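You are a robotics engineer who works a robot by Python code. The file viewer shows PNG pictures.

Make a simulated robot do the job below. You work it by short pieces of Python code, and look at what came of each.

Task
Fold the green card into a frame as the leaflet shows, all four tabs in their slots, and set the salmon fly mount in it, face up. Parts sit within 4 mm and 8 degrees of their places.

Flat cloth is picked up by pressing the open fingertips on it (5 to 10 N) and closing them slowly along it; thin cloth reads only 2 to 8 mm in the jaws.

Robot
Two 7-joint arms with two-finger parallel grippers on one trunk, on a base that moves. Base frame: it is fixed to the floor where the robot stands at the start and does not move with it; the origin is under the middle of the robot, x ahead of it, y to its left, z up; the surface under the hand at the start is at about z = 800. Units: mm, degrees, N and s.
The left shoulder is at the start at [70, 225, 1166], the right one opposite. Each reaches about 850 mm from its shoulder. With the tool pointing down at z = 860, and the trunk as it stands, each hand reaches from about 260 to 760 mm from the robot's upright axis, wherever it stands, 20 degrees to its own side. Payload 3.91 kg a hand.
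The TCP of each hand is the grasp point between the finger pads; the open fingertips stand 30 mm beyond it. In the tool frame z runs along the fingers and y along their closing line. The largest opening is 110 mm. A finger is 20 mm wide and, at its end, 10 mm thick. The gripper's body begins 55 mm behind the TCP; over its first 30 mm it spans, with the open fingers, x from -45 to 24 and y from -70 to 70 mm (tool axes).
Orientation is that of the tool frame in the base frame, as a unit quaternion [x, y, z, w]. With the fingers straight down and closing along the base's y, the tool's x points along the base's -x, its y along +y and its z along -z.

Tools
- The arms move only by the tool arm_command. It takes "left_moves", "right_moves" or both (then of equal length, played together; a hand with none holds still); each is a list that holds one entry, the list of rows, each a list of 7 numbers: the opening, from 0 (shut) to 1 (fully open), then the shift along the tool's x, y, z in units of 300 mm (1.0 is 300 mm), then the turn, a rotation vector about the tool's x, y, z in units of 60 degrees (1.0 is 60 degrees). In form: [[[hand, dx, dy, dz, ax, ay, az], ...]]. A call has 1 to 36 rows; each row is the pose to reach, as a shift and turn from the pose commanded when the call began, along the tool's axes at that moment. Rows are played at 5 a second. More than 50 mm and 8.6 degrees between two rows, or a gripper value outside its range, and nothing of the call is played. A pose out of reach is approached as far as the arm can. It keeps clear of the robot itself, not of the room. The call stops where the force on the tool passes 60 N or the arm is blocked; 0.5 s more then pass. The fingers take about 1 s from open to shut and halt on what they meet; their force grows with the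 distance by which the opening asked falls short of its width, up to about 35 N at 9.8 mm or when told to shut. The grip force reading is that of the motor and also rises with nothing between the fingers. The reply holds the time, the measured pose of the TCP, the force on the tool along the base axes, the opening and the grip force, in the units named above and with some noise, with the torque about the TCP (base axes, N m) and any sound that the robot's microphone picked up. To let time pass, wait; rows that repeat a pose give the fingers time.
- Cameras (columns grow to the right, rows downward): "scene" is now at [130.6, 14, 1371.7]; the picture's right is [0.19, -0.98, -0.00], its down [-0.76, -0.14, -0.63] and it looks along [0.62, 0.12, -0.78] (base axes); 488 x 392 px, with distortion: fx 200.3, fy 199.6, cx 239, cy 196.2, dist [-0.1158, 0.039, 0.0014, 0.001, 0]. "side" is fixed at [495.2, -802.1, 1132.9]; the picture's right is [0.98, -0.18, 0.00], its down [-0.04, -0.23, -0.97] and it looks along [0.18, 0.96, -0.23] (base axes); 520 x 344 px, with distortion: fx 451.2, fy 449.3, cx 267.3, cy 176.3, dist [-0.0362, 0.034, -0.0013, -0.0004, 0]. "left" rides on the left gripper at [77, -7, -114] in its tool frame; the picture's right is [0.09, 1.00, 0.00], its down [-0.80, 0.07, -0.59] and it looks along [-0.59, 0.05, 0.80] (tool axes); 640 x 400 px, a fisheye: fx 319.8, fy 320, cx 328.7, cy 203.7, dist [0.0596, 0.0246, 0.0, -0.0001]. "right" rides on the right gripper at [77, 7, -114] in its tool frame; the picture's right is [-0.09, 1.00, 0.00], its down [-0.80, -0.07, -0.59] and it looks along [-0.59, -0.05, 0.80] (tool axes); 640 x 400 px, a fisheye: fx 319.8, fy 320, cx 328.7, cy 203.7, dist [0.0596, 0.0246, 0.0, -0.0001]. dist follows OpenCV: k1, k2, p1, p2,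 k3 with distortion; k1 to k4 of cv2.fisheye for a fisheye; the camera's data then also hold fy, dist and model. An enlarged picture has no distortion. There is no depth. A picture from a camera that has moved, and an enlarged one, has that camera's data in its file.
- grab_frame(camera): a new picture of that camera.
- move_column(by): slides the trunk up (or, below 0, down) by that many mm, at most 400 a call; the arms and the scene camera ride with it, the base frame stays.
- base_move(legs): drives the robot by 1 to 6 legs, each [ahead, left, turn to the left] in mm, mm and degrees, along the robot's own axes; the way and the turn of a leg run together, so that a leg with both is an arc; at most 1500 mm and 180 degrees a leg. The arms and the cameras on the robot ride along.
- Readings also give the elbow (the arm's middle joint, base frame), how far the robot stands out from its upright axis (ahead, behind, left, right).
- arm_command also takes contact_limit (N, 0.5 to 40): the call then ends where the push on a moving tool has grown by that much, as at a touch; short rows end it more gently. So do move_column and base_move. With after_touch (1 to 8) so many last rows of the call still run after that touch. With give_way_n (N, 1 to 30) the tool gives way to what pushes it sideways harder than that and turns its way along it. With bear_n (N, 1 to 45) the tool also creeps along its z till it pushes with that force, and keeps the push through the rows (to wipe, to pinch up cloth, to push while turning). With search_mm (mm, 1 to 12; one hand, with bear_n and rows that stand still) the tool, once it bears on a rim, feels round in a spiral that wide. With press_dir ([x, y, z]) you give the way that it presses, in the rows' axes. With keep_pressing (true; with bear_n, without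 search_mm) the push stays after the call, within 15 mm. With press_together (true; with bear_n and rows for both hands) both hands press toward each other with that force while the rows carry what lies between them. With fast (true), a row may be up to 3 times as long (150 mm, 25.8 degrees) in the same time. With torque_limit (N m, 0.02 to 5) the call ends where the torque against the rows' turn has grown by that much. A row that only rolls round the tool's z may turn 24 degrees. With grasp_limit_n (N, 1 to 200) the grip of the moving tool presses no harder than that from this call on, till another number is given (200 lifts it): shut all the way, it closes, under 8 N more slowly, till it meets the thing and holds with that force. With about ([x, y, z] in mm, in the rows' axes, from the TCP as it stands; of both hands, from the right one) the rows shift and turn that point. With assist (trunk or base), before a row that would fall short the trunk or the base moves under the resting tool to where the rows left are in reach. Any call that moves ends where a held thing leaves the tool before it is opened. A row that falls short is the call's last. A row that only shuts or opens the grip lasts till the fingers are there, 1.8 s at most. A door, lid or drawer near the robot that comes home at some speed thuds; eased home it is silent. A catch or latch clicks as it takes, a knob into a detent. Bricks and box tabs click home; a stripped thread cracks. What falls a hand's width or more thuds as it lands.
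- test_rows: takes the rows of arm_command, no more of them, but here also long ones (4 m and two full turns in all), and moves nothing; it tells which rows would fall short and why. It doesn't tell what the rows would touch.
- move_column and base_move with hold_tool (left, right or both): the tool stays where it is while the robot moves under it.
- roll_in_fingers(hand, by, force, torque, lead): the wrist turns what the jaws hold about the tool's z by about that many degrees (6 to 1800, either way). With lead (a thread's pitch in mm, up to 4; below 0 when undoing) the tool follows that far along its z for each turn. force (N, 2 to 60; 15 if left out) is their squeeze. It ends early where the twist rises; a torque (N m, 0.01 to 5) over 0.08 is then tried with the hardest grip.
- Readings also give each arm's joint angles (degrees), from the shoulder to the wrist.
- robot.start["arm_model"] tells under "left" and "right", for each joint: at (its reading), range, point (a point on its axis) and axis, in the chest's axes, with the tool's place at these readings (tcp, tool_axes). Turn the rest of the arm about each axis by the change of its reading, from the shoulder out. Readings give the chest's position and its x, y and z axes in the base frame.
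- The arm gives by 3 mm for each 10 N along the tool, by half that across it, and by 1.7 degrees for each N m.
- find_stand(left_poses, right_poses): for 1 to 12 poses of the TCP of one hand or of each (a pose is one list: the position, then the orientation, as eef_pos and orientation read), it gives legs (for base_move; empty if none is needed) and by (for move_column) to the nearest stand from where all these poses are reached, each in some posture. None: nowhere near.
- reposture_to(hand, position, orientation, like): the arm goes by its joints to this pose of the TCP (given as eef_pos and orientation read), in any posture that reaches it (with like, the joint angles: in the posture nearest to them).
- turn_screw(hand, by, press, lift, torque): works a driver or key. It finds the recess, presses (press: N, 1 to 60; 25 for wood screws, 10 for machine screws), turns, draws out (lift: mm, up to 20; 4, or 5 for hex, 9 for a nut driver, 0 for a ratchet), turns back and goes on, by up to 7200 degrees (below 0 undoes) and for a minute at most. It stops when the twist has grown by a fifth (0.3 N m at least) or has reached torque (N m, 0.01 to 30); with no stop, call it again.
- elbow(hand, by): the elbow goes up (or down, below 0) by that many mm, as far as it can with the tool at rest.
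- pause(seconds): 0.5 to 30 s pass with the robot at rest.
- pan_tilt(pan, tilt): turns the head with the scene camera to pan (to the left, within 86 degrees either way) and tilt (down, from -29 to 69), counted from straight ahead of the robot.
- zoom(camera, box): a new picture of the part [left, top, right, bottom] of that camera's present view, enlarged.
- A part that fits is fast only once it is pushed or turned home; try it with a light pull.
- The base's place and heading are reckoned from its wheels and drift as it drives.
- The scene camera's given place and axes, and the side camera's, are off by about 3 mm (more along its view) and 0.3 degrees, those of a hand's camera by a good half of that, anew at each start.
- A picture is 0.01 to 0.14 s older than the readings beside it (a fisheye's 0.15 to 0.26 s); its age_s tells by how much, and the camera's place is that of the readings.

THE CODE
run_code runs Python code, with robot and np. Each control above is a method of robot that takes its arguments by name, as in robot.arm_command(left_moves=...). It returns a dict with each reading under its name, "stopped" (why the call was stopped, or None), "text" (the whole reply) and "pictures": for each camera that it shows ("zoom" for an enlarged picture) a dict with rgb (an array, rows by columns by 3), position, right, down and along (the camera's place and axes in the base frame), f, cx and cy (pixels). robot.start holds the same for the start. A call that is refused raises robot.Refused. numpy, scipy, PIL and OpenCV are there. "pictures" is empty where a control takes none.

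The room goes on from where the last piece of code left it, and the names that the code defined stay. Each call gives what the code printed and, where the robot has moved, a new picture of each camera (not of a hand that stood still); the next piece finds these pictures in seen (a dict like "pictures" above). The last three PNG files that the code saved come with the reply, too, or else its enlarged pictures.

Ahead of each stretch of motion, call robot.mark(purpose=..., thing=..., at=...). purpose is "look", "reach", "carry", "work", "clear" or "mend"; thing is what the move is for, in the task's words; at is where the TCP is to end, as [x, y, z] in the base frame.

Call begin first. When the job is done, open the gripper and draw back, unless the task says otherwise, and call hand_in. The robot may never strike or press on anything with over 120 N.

Request:
begin()

```text
The code runs in /workdir/runs/start0.
time: 0.0
left_eef_pos: [509.4, 209.0, 1123.9]
left_orientation: [0.0, 1.0, 0.0, 0.0]
left_ft_force: [0.3, -0.5, 0.2]
left_ft_torque: [-0.04, 0.0, 0.01]
left_opening: 110.0
left_finger_force: 0.0
left_joint angles: [143.2, 28.3, -129.6, 88.7, -83.8, 44.8, 136.4]
left_elbow: [240.1, 354.2, 1375.0]
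right_eef_pos: [468.0, -203.9, 1036.8]
right_orientation: [0.0, 1.0, 0.0, -0.001]
right_ft_force: [-0.8, 0.3, 0.2]
right_ft_torque: [0.01, -0.01, -0.02]
right_opening: 109.8
right_finger_force: 0.0
right_joint angles: [130.1, 41.3, -116.9, 105.1, -83.8, 28.2, 148.3]
right_elbow: [258.4, -410.1, 1314.8]
trunk travel left (down, up): [-661.0, 279.0]
robot x, y, heading: [-1.8, -2.8, -0.2]
stands out: [561.0, 265.0, 434.0, 487.0]
chest position: [4.2, 0.2, 1166.2]
chest axes: [[1.0, 0.0, -0.0042], [0.0, 1.0, 0.0002], [0.0042, -0.0002, 1.0]]
head pan, tilt: [10.8, 50.8]
at 0 s; pictures: scene, right, left, side
```

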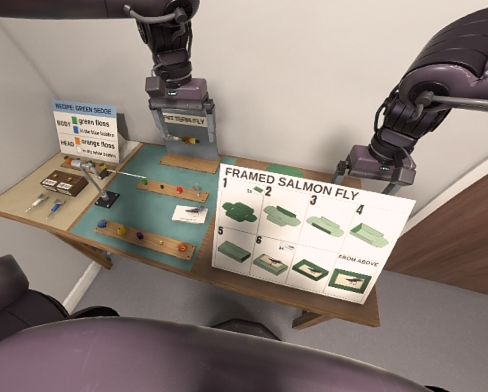

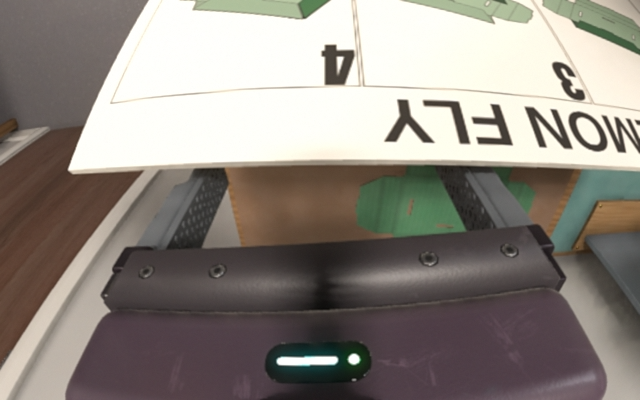

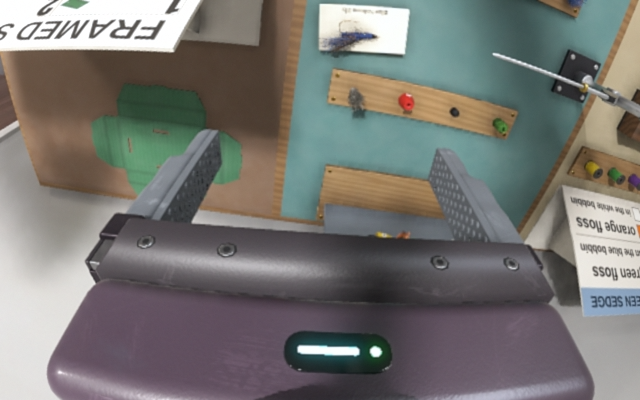

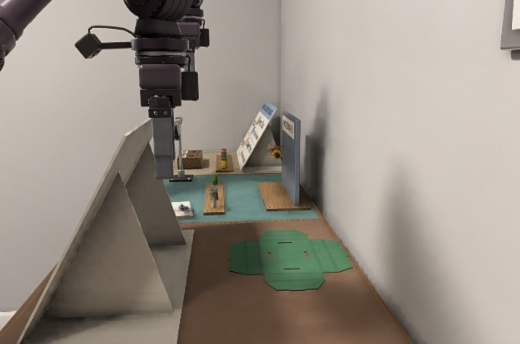

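```python
from PIL import Image
import cv2
def save(p,name,scale=1):
    im=Image.fromarray(p['rgb'] if isinstance(p,dict) else p)
    if scale!=1: im=im.resize((int(im.width*scale),int(im.height*scale)),Image.LANCZOS)
    im.save(name)
r=robot.zoom(camera='scene',box=[205,155,420,310]); p=r['pictures']['zoom']; print(p['rgb'].shape,{k:v for k,v in p.items() if k!='rgb'}); save(p,'a.png')
r=robot.zoom(camera='scene',box=[212,170,312,230]); save(r['pictures']['zoom'],'b.png')
r=robot.zoom(camera='scene',box=[300,195,400,255]); save(r['pictures']['zoom'],'c.png')
print(robot.start.keys())
print(robot.start['arm_model'])
```

```text
(392, 488, 3) {'position': array([ 130.6,   14. , 1371.7]), 'right': array([ 1.869e-01, -9.824e-01, -9.000e-04]), 'down': array([-0.7642, -0.1448, -0.6285]), 'along': array([ 0.6173,  0.1182, -0.7778]), 'f': 420.9, 'cx': 74.4, 'cy': 112.8, 'age_s': 0.089}
dict_keys(['stopped', 'text', 'time', 'left_eef_pos', 'left_orientation', 'left_ft_force', 'left_ft_torque', 'left_opening', 'left_finger_force', 'left_joint angles', 'left_elbow', 'right_eef_pos', 'right_orientation', 'right_ft_force', 'right_ft_torque', 'right_opening', 'right_finger_force', 'right_joint angles', 'right_elbow', 'trunk travel left (down, up)', 'robot x, y, heading', 'stands out', 'chest position', 'chest axes', 'head pan, tilt', 'pictures', 'arm_model'])
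{'left': {'at': [143.16, 28.26, -129.63, 88.66, -83.78, 44.79, 136.4], 'range': [[-66.0, 170.0], [-23.0, 147.0], [-147.0, 147.0], [2.0, 144.0], [-84.0, 84.0], [-115.0, 115.0], [-172.0, 172.0]], 'point': [[65.1, 155.2, 0.4], [65.1, 225.2, 0.4], [112.4, 267.8, 64.1], [237.3, 353.7, 210.8], [458.8, 173.4, 204.8], [497.5, 209.8, 151.9], [498.0, 209.8, 96.9]], 'axis': [[0.0, -1.0, 0.0002], [-0.8028, 0.0001, 0.5962], [-0.5251, -0.4736, -0.7071], [0.4382, 0.5618, -0.7017], [-0.5079, -0.4894, -0.7089], [-0.6898, 0.724, -0.0056], [-0.0084, -0.0002, 1.0]], 'slides': [False, False, False, False, False, False, False], 'tcp': [499.1, 209.9, -38.1], 'tool_axes': [[-1.0, -0.0001, -0.0084], [-0.0002, 1.0, 0.0002], [0.0084, 0.0002, -1.0]]}, 'right': {'at': [130.09, 41.31, -116.91, 105.07, -83.79, 28.25, 148.29], 'range': [[-66.0, 170.0], [-23.0, 147.0], [-147.0, 147.0], [2.0, 144.0], [-84.0, 84.0], [-115.0, 115.0], [-172.0, 172.0]], 'point': [[65.1, -154.8, 0.5], [65.1, -224.8, 0.5], [116.7, -284.2, 44.3], [251.8, -409.4, 147.1], [428.4, -185.4, 130.5], [459.0, -204.2, 64.6], [459.4, -204.2, 9.6]], 'axis': [[0.0, -1.0, 0.0002], [0.6471, -0.0001, -0.7624], [0.5727, -0.66, 0.4862], [-0.3493, 0.3401, 0.8731], [0.7458, -0.4632, 0.4788], [0.5262, 0.8504, 0.0031], [0.0069, -0.0007, -1.0]], 'slides': [False, False, False, False, False, False, False], 'tcp': [460.3, -204.3, -125.4], 'tool_axes': [[-1.0, 0.0006, -0.0069], [0.0006, 1.0, -0.0007], [0.0069, -0.0007, -1.0]]}}
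at 0 s; pictures: a.png, b.png, c.png
```

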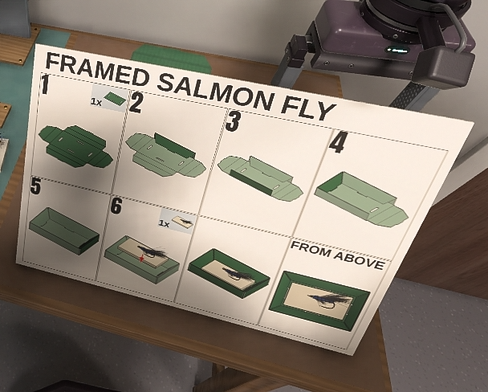

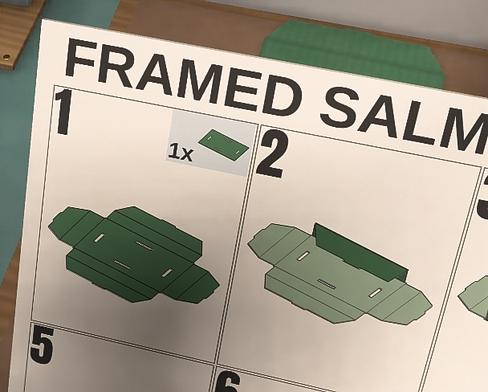

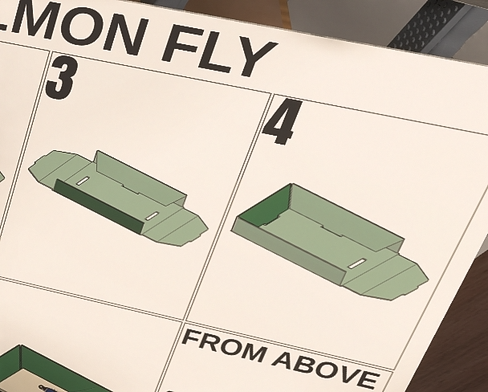

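```python
def Z(cam,box,name,scale=2):
    r=robot.zoom(camera=cam,box=box); p=r['pictures']['zoom']; save(p,name,scale); return p
Z('scene',[220,193,262,227],'a.png')
Z('scene',[261,198,303,232],'b.png')
Z('scene',[304,210,346,244],'c.png')
```

```text
at 0 s; pictures: a.png, b.png, c.png
```

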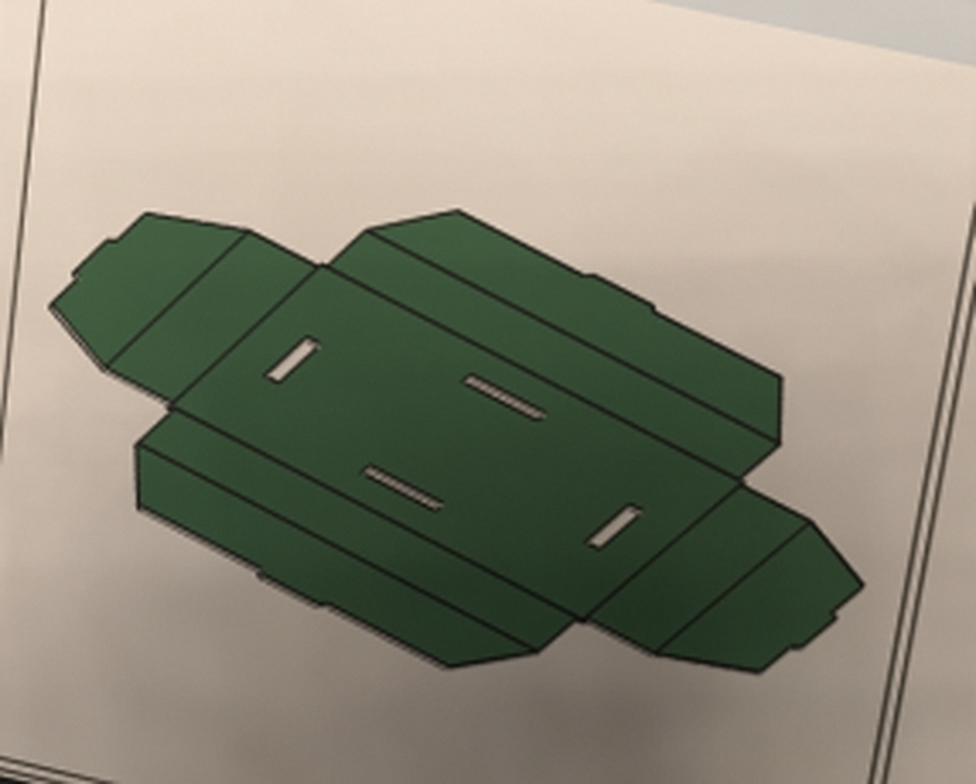

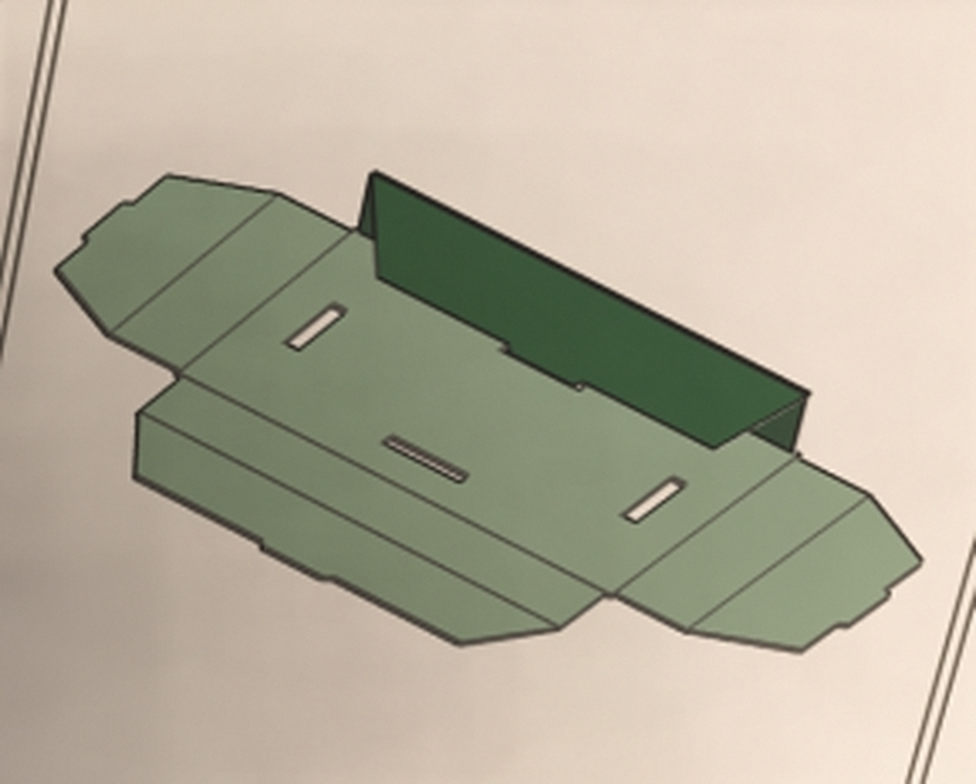

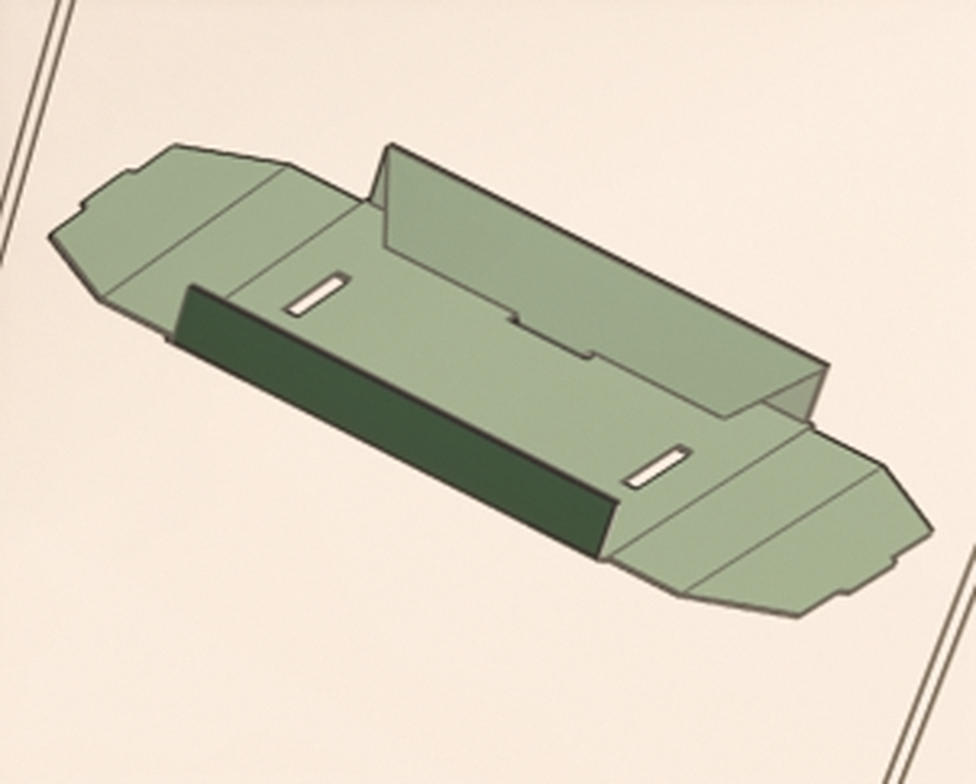

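```python
Z('scene',[347,217,391,252],'a.png')
Z('scene',[214,232,292,284],'b.png')
Z('scene',[290,250,372,300],'c.png')
```

```text
at 0 s; pictures: a.png, b.png, c.png
```

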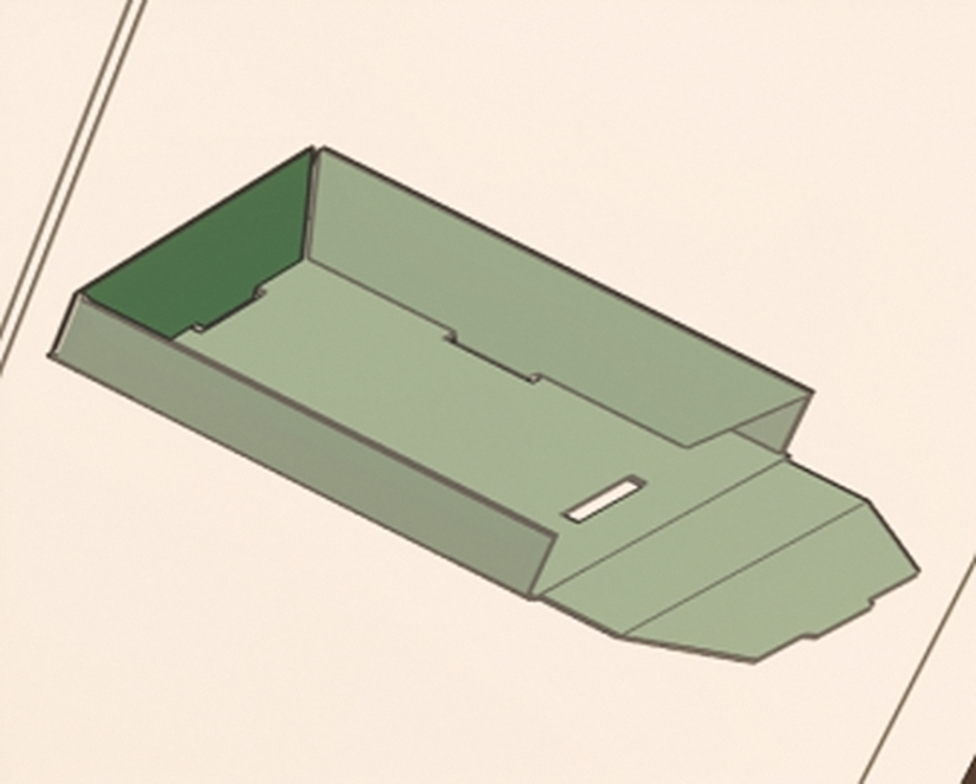

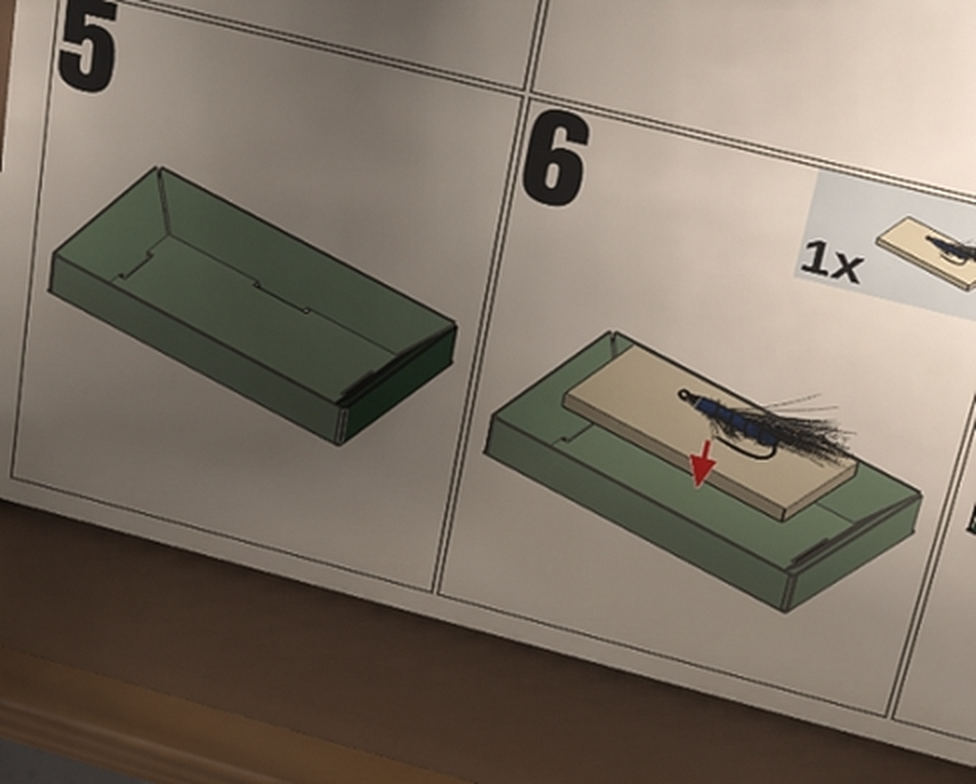

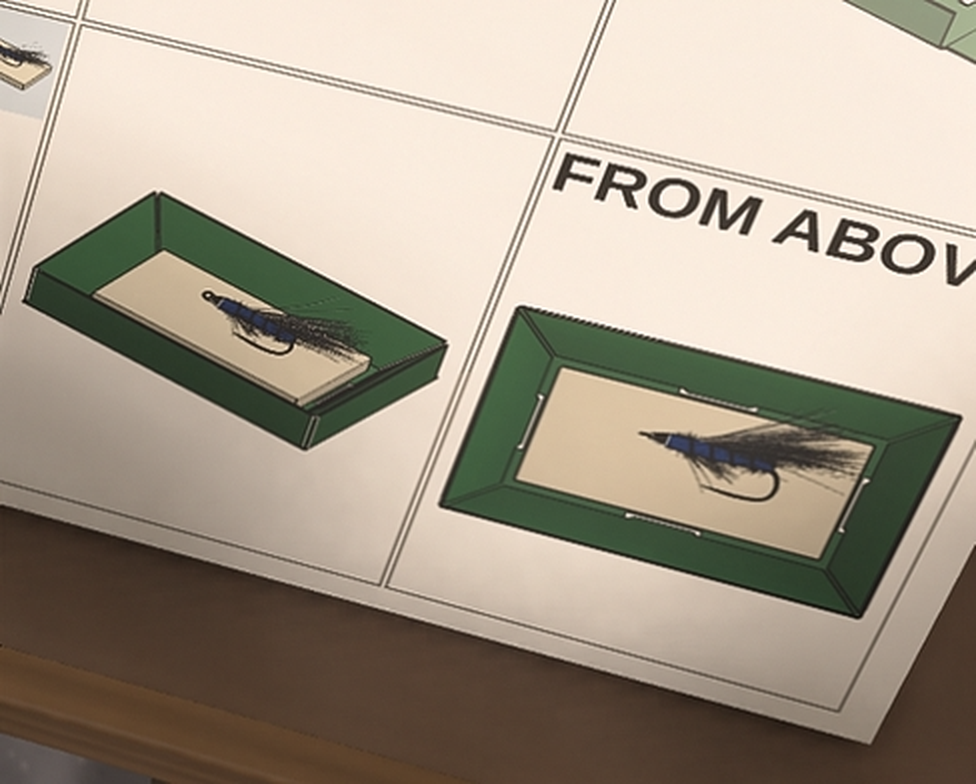

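```python
ps=Z('side',[220,215,360,305],'a.png')
pl=Z('left',[80,70,260,200],'b.png')
pr=Z('right',[345,150,545,260],'c.png')
for p in (ps,pl,pr): print(p['rgb'].shape,{k:v for k,v in p.items() if k!='rgb'})
```

```text
(347, 520, 3) {'position': array([ 495.2, -802.1, 1132.9]), 'right': array([ 0.9835, -0.1807,  0.    ]), 'down': array([-0.0417, -0.2269, -0.973 ]), 'along': array([ 0.1758,  0.957 , -0.2307]), 'f': 1668.9, 'cx': 175.3, 'cy': -139.0, 'age_s': 0.076}
(640, 640, 3) {'position': array([ 431.5,  203.3, 1238.7]), 'right': array([-0.0886,  0.9961,  0.0018]), 'down': array([0.8008, 0.0702, 0.5948]), 'along': array([ 0.5923,  0.0542, -0.8039]), 'f': 841.7, 'cx': 823.0, 'cy': 545.8, 'age_s': 0.157}
(640, 640, 3) {'position': array([ 391.2, -197.4, 1151.5]), 'right': array([ 8.93e-02,  9.96e-01, -8.00e-04]), 'down': array([ 0.8013, -0.0713,  0.594 ]), 'along': array([ 0.5915, -0.0536, -0.8045]), 'f': 881.0, 'cx': -45.0, 'cy': 315.5, 'age_s': 0.239}
at 0 s; pictures: a.png, b.png, c.png
```

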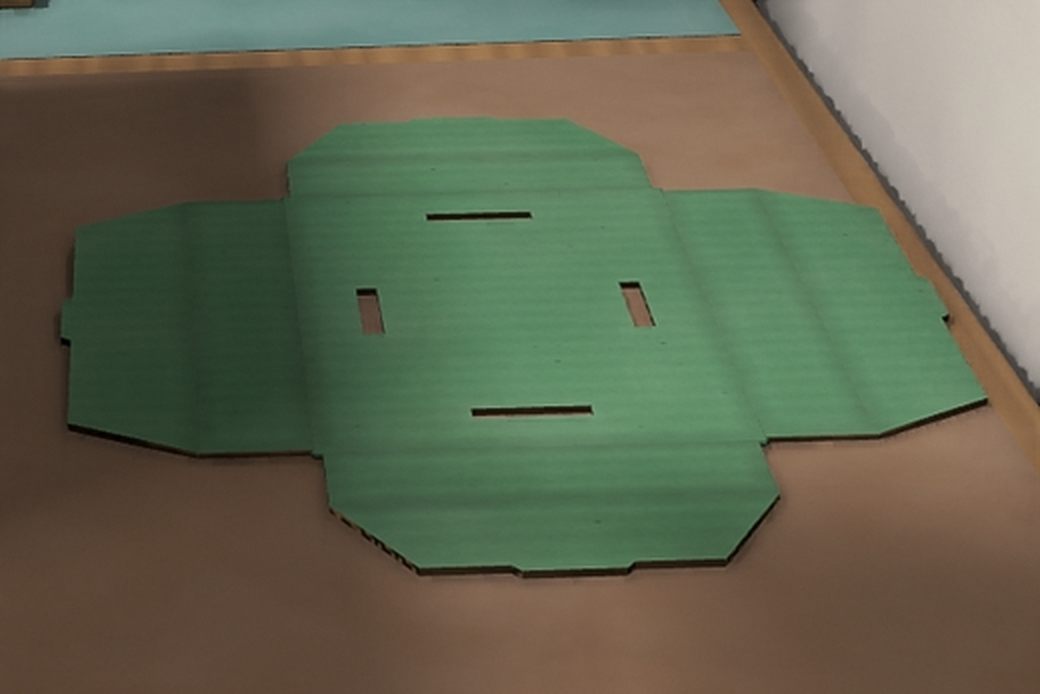

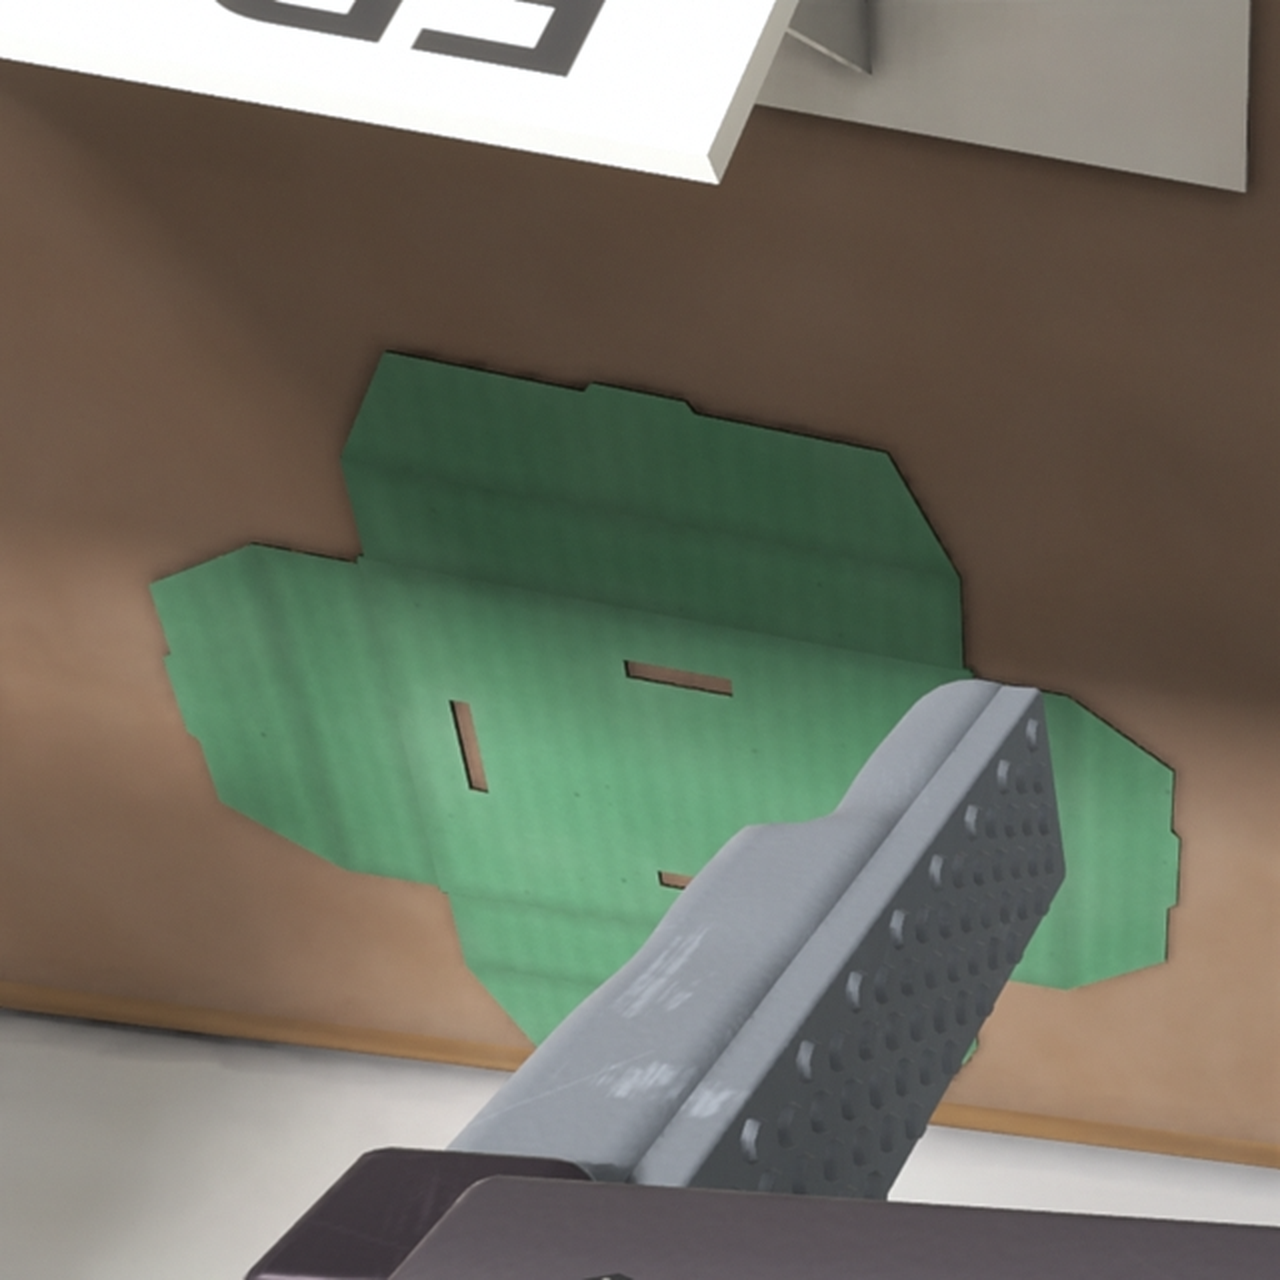

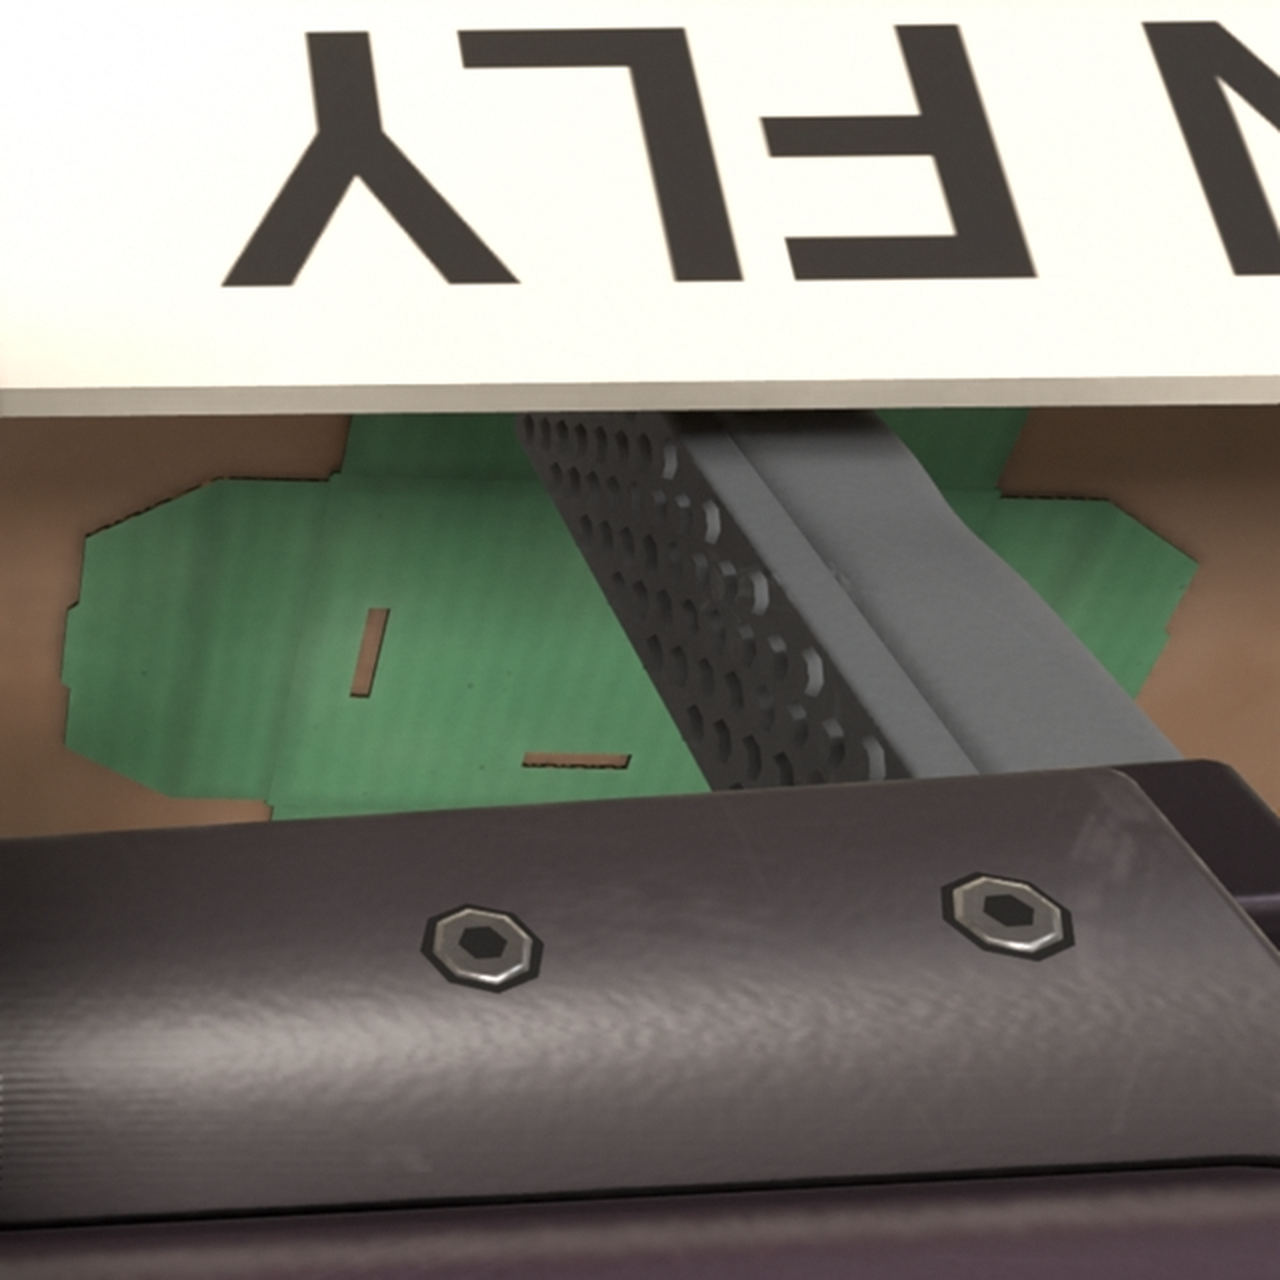

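```python
np.set_printoptions(precision=1,suppress=True,linewidth=160)
def ray(p,u,v):
    fx=p['f']; fy=p.get('fy',fx)
    if 'dist' in p and p['dist'] is not None:
        K=np.array([[fx,0,p['cx']],[0,fy,p['cy']],[0,0,1.]])
        pt=np.array([[[u,v]]],float)
        if 'fish' in str(p.get('model','')):
            x,y=cv2.fisheye.undistortPoints(pt,K,np.array(p['dist'],float))[0,0]
        else:
            x,y=cv2.undistortPoints(pt,K,np.array(p['dist'],float))[0,0]
    else:
        x=(u-p['cx'])/fx; y=(v-p['cy'])/fy
    d=x*np.array(p['right'])+y*np.array(p['down'])+np.array(p['along'])
    return np.array(p['position'],float),d/np.linalg.norm(d)
def onz(p,u,v,z):
    o,d=ray(p,u,v); return o+d*(z-o[2])/d[2]
def tri(*obs):
    A=np.zeros((3,3));b=np.zeros(3);R=[]
    for p,u,v in obs:
        o,d=ray(p,u,v);M=np.eye(3)-np.outer(d,d);A+=M;b+=M@o;R.append((o,M))
    X=np.linalg.solve(A,b); return X,[round(float(np.linalg.norm(M@(X-o))),1) for o,M in R]
def proj(p,X):
    X=np.atleast_2d(np.array(X,float))-np.array(p['position'])
    c=np.stack([X@np.array(p['right']),X@np.array(p['down']),X@np.array(p['along'])],1)
    fx=p['f']; fy=p.get('fy',fx)
    K=np.array([[fx,0,p['cx']],[0,fy,p['cy']],[0,0,1.]])
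    if 'dist' in p and p['dist'] is not None:
        if 'fish' in str(p.get('model','')):
            uv,_=cv2.fisheye.projectPoints(c[None].copy(),np.zeros(3),np.zeros(3),K,np.array(p['dist'],float)); return uv[0]
        uv,_=cv2.projectPoints(c,np.zeros(3),np.zeros(3),K,np.array(p['dist'],float)); return uv[:,0]
    return np.stack([c[:,0]/c[:,2]*fx+p['cx'],c[:,1]/c[:,2]*fy+p['cy']],1)
def h(p,u,v,s=2): return (p,(u+.5)/s-.5,(v+.5)/s-.5)
pts={
'near flap tip -y':[h(ps,68,424),h(pl,386,352)],
'near flap tip +y':[h(ps,77,228),h(pl,888,453)],
'near crease2 -y':[h(ps,196,453),h(pl,342,458)],
'near crease2 +y':[h(ps,185,203),h(pl,960,577)],
'base near -y':[h(ps,314,453),h(pl,360,558),h(pr,335,475)],
'base near +y':[h(ps,286,198),h(pl,968,669),h(pr,1000,494)],
'base far -y':[h(ps,763,440),h(pl,442,888),h(pr,270,802)],
'R flap tip near':[h(ps,418,569),h(pl,150,583),h(pr,86,538)],
'R flap tip far':[h(ps,727,559),h(pl,219,800),h(pr,65,745)],
'R crease2 near':[h(ps,331,506),h(pl,252,545),h(pr,220,479)],
'R crease2 far':[h(ps,779,492),h(pl,347,870),h(pr,168,796)],
'L flap tip near':[h(ps,334,125),h(pl,1174,771),h(pr,1198,565)],
'L flap tip far':[h(ps,566,119),h(pl,1165,961)],
'L crease2 near':[h(ps,288,163),h(pl,1067,696),h(pr,1111,502)],
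'L crease2 far':[h(ps,640,153),h(pl,1070,990)],
'R slot near':[h(ps,472,409),h(pl,468,702),h(pr,390,608)],
'R slot far':[h(ps,591,406),h(pl,488,792),h(pr,368,697)],
}
for k,v in pts.items():
    X,e=tri(*v); print(k,X,e,'|',[onz(*o,802)[:2] for o in v])
for k,uv in {'far tip -y':(988,399),'far tip +y':(879,208),'far cr2 -y':(881,433),'far cr2 +y':(754,188),'base far +y':(660,189),'table edge':(1040,402),'table edge2':(757,0)}.items():
    print(k,onz(*h(ps,*uv),802))
for k,v in robot.start['pictures'].items(): print(k,{a:b for a,b in v.items() if a!='rgb'})
```

```text
near flap tip -y [558.5 -94.3 799.5] [0.8, 0.8] | [array([558.8, -99. ]), array([557. , -92.5])]
near flap tip +y [572.4  23.7 799.6] [1.0, 1.0] | [array([572.9,  18.4]), array([570.6,  24.8])]
near crease2 -y [ 585.5 -114.3  799.5] [0.6, 0.6] | [array([ 585.4, -119.1]), array([ 583.9, -112.4])]
near crease2 +y [603.1  36.9 799.3] [0.8, 0.8] | [array([603.1,  30.9]), array([601.2,  38. ])]
base near -y [ 612.  -118.8  799.9] [0.4, 1.2, 1.2] | [array([ 611.4, -123.9]), array([ 609.8, -117.1]), array([ 612.1, -118.9])]
base near +y [630.2  35.5 800.1] [1.0, 2.3, 1.9] | [array([630.2,  29.6]), array([626.8,  36.3]), array([631. ,  35.7])]
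base far -y [ 712.9 -130.8  799.8] [0.6, 1.7, 1.3] | [array([ 712. , -135.6]), array([ 709.6, -128.7]), array([ 712.7, -130.6])]
R flap tip near [ 624.1 -176.8  799.9] [0.3, 1.5, 1.4] | [array([ 623.4, -181.3]), array([ 621.6, -174.5]), array([ 624.4, -176.8])]
R flap tip far [ 688.4 -184.5  800. ] [0.6, 1.5, 1.2] | [array([ 687.7, -188.6]), array([ 685.5, -182.5]), array([ 688.1, -184.1])]
R crease2 near [ 610.9 -145.5  800. ] [0.5, 1.3, 1.0] | [array([ 610.6, -149.9]), array([ 608.8, -143.8]), array([ 610.8, -145.3])]
R crease2 far [ 708.7 -157.2  799.8] [0.3, 1.4, 1.1] | [array([ 707.7, -161. ]), array([ 705.8, -154.5]), array([ 708.1, -157.6])]
L flap tip near [654.5  88.9 800.3] [0.9, 1.1, 2.0] | [array([652.8,  82.7]), array([652.5,  89.7]), array([655.8,  88.5])]
L flap tip far [719.5  81.2 799.3] [1.0, 1.0] | [array([719. ,  75.5]), array([716.5,  82.1])]
L crease2 near [635.2  61.8 800.2] [1.1, 1.9, 1.7] | [array([635. ,  55.3]), array([632.3,  62.2]), array([635.6,  62.1])]
L crease2 far [733.2  50.8 799.1] [1.2, 1.2] | [array([732.6,  45.2]), array([729.7,  52. ])]
R slot near [ 651.3 -103.6  800.2] [0.7, 1.7, 1.3] | [array([ 651. , -107.9]), array([ 648.6, -102.1]), array([ 651.4, -103.5])]
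R slot far [ 679.  -107.   800.1] [0.5, 1.5, 1.2] | [array([ 678.3, -111.3]), array([ 676.2, -105.3]), array([ 679., -107.])]
far tip -y [ 769.7 -124.3  802. ]
far tip +y [784.4  -6.1 802. ]
far cr2 -y [ 739.4 -137.   802. ]
far cr2 +y [755.9  13.9 802. ]
base far +y [730.7  17.8 802. ]
table edge [ 781. -128.  802.]
table edge2 [805.2 170.8 802. ]
scene {'position': array([ 130.6,   14. , 1371.7]), 'right': array([ 0.2, -1. , -0. ]), 'down': array([-0.8, -0.1, -0.6]), 'along': array([ 0.6,  0.1, -0.8]), 'f': 200.3, 'cx': 239.0, 'cy': 196.2, 'fy': 199.6, 'dist': array([-0.1,  0. ,  0. ,  0. ,  0. ]), 'model': 'radial', 'age_s': 0.089}
right {'position': array([ 391.2, -197.4, 1151.5]), 'right': array([ 0.1,  1. , -0. ]), 'down': array([ 0.8, -0.1,  0.6]), 'along': array([ 0.6, -0.1, -0.8]), 'f': 319.8, 'cx': 328.7, 'cy': 203.7, 'fy': 320.0, 'dist': array([ 0.1,  0. ,  0. , -0. ]), 'model': 'fisheye', 'age_s': 0.239}
left {'position': array([ 431.5,  203.3, 1238.7]), 'right': array([-0.1,  1. ,  0. ]), 'down': array([0.8, 0.1, 0.6]), 'along': array([ 0.6,  0.1, -0.8]), 'f': 319.8, 'cx': 328.7, 'cy': 203.7, 'fy': 320.0, 'dist': array([ 0.1,  0. ,  0. , -0. ]), 'model': 'fisheye', 'age_s': 0.157}
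side {'position': array([ 495.2, -802.1, 1132.9]), 'right': array([ 1. , -0.2,  0. ]), 'down': array([-0. , -0.2, -1. ]), 'along': array([ 0.2,  1. , -0.2]), 'f': 451.2, 'cx': 267.3, 'cy': 176.3, 'fy': 449.3, 'dist': array([-0.,  0., -0., -0.,  0.]), 'model': 'radial', 'age_s': 0.076}
at 0 s; pictures: none, as the robot has not moved
```

```python
s0=robot.grab_frame(camera='side')['pictures']['side']; save(s0,'a.png',2.5)
l0=robot.grab_frame(camera='left')['pictures']['left']; save(l0,'b.png',2)
c0=robot.grab_frame(camera='scene')['pictures']['scene']; save(c0,'c.png',2.5)
r0=robot.grab_frame(camera='right')['pictures']['right']
```

```text
at 0 s; pictures: a.png, b.png, c.png
```

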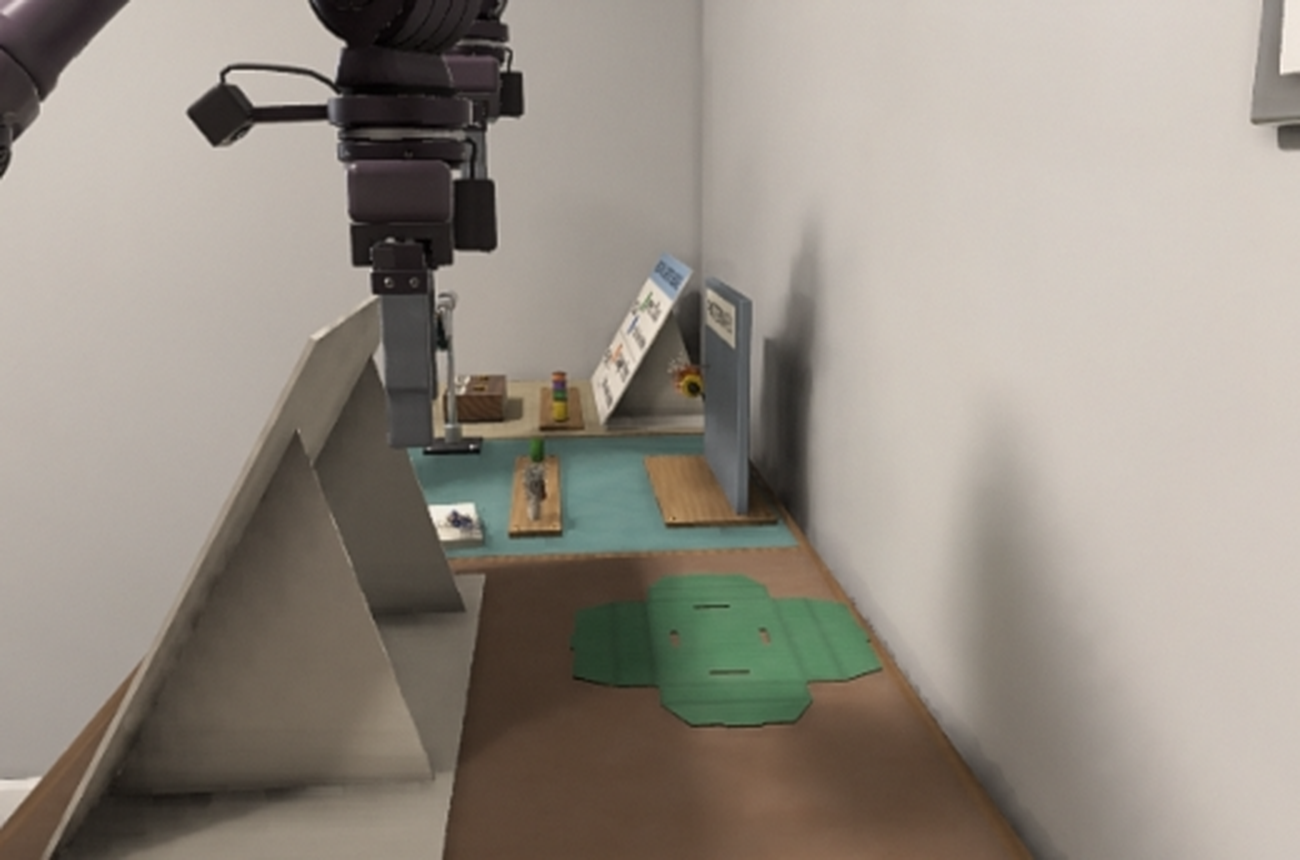

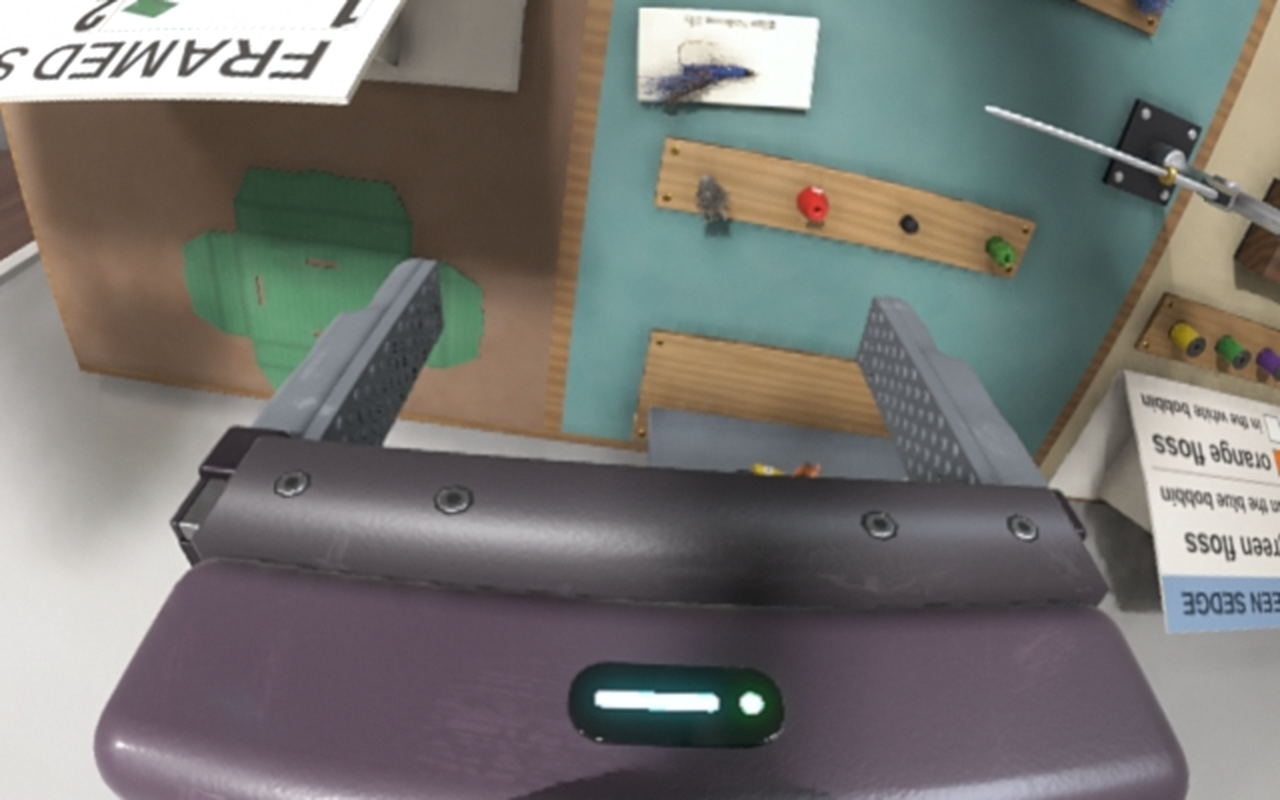

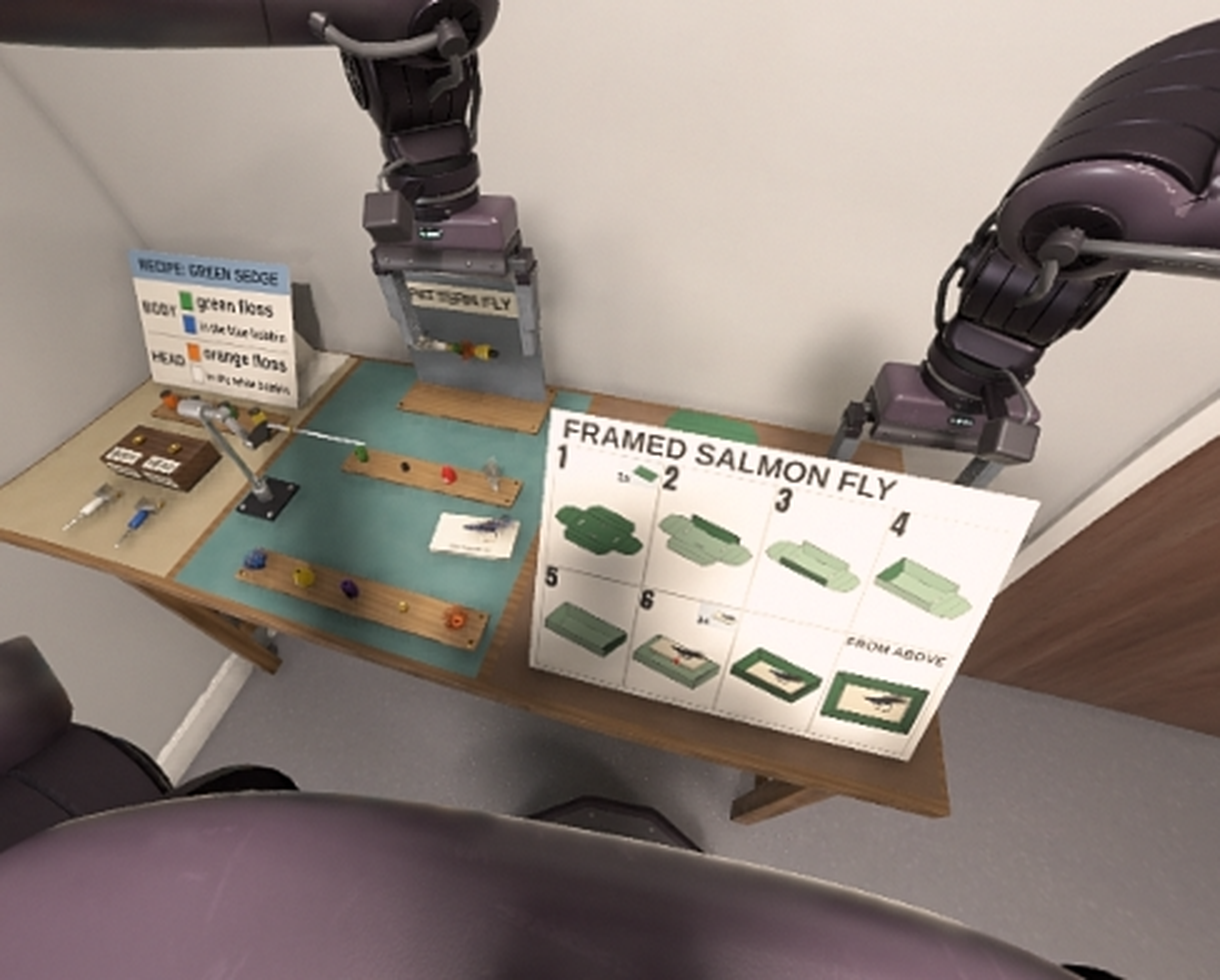

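```python
pa=Z('side',[260,262,335,305],'a.png')
pb=Z('side',[305,230,380,280],'b.png')
pc=Z('side',[218,235,288,282],'c.png')
```

```text
at 0 s; pictures: a.png, b.png, c.png
```

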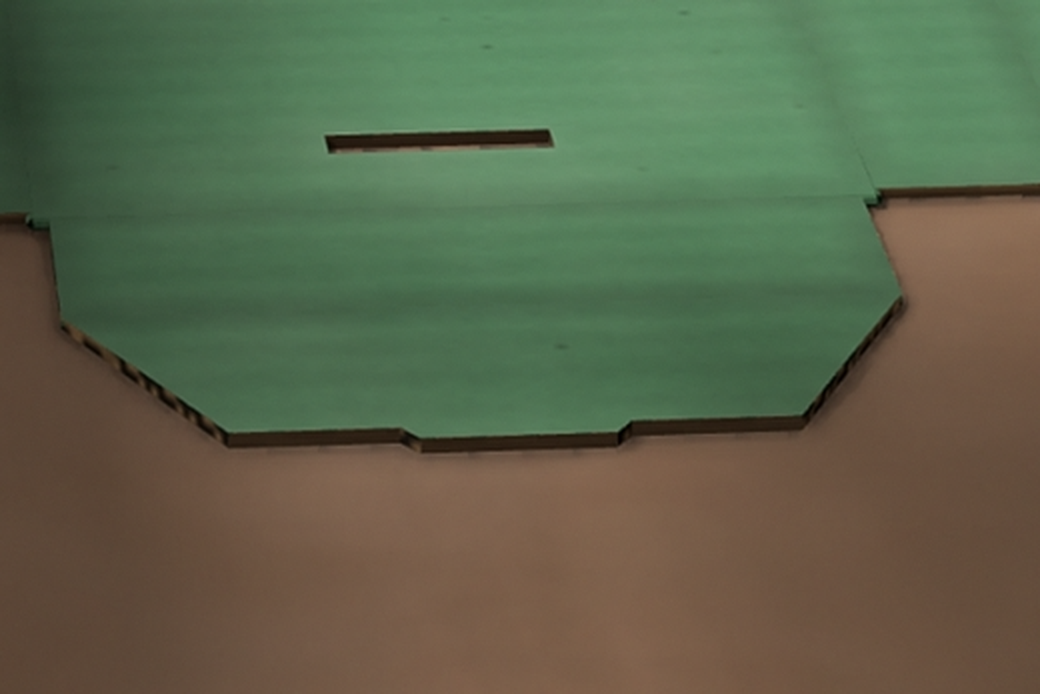

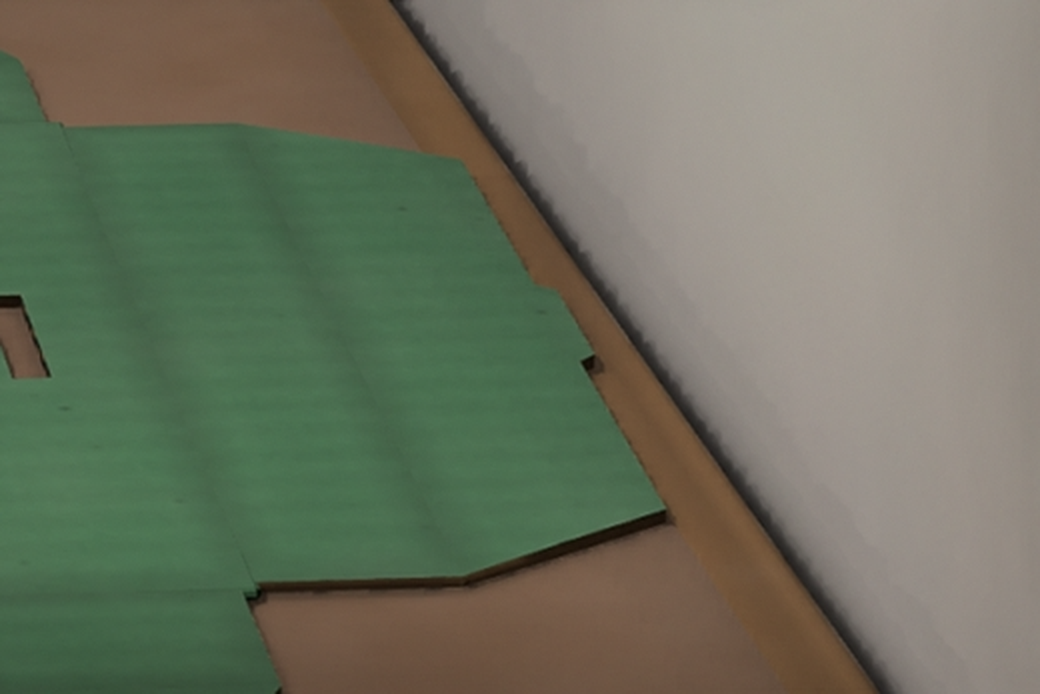

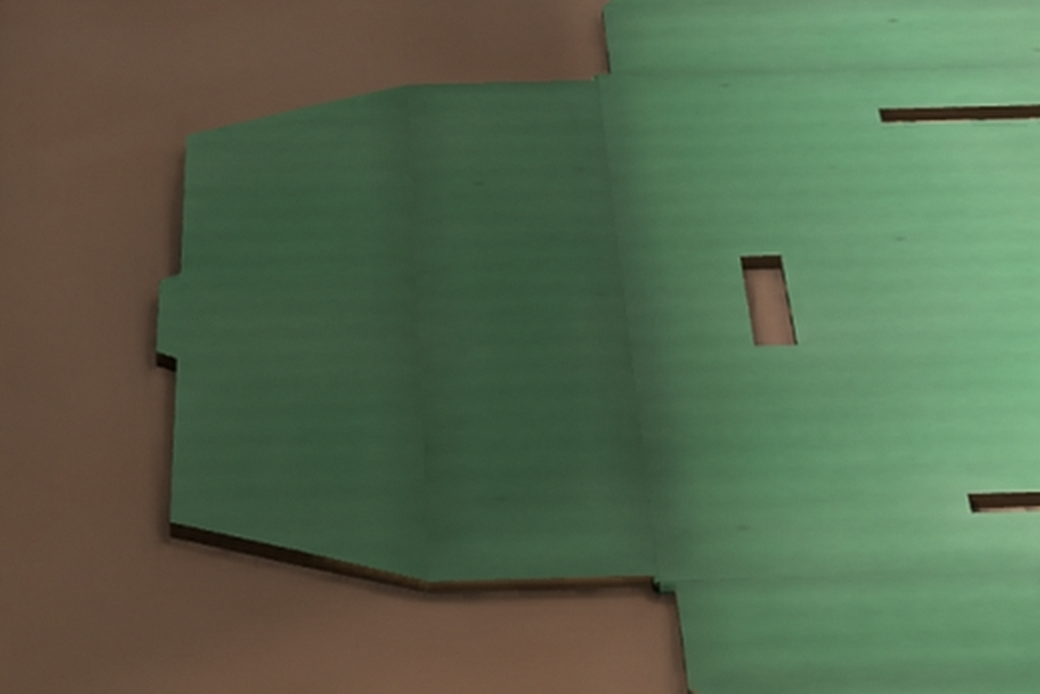

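```python
ml=Z('left',[305,0,425,70],'a.png')
mc=Z('scene',[165,195,215,235],'b.png')
ms=Z('side',[150,180,230,230],'c.png')
```

```text
at 0 s; pictures: a.png, b.png, c.png
```

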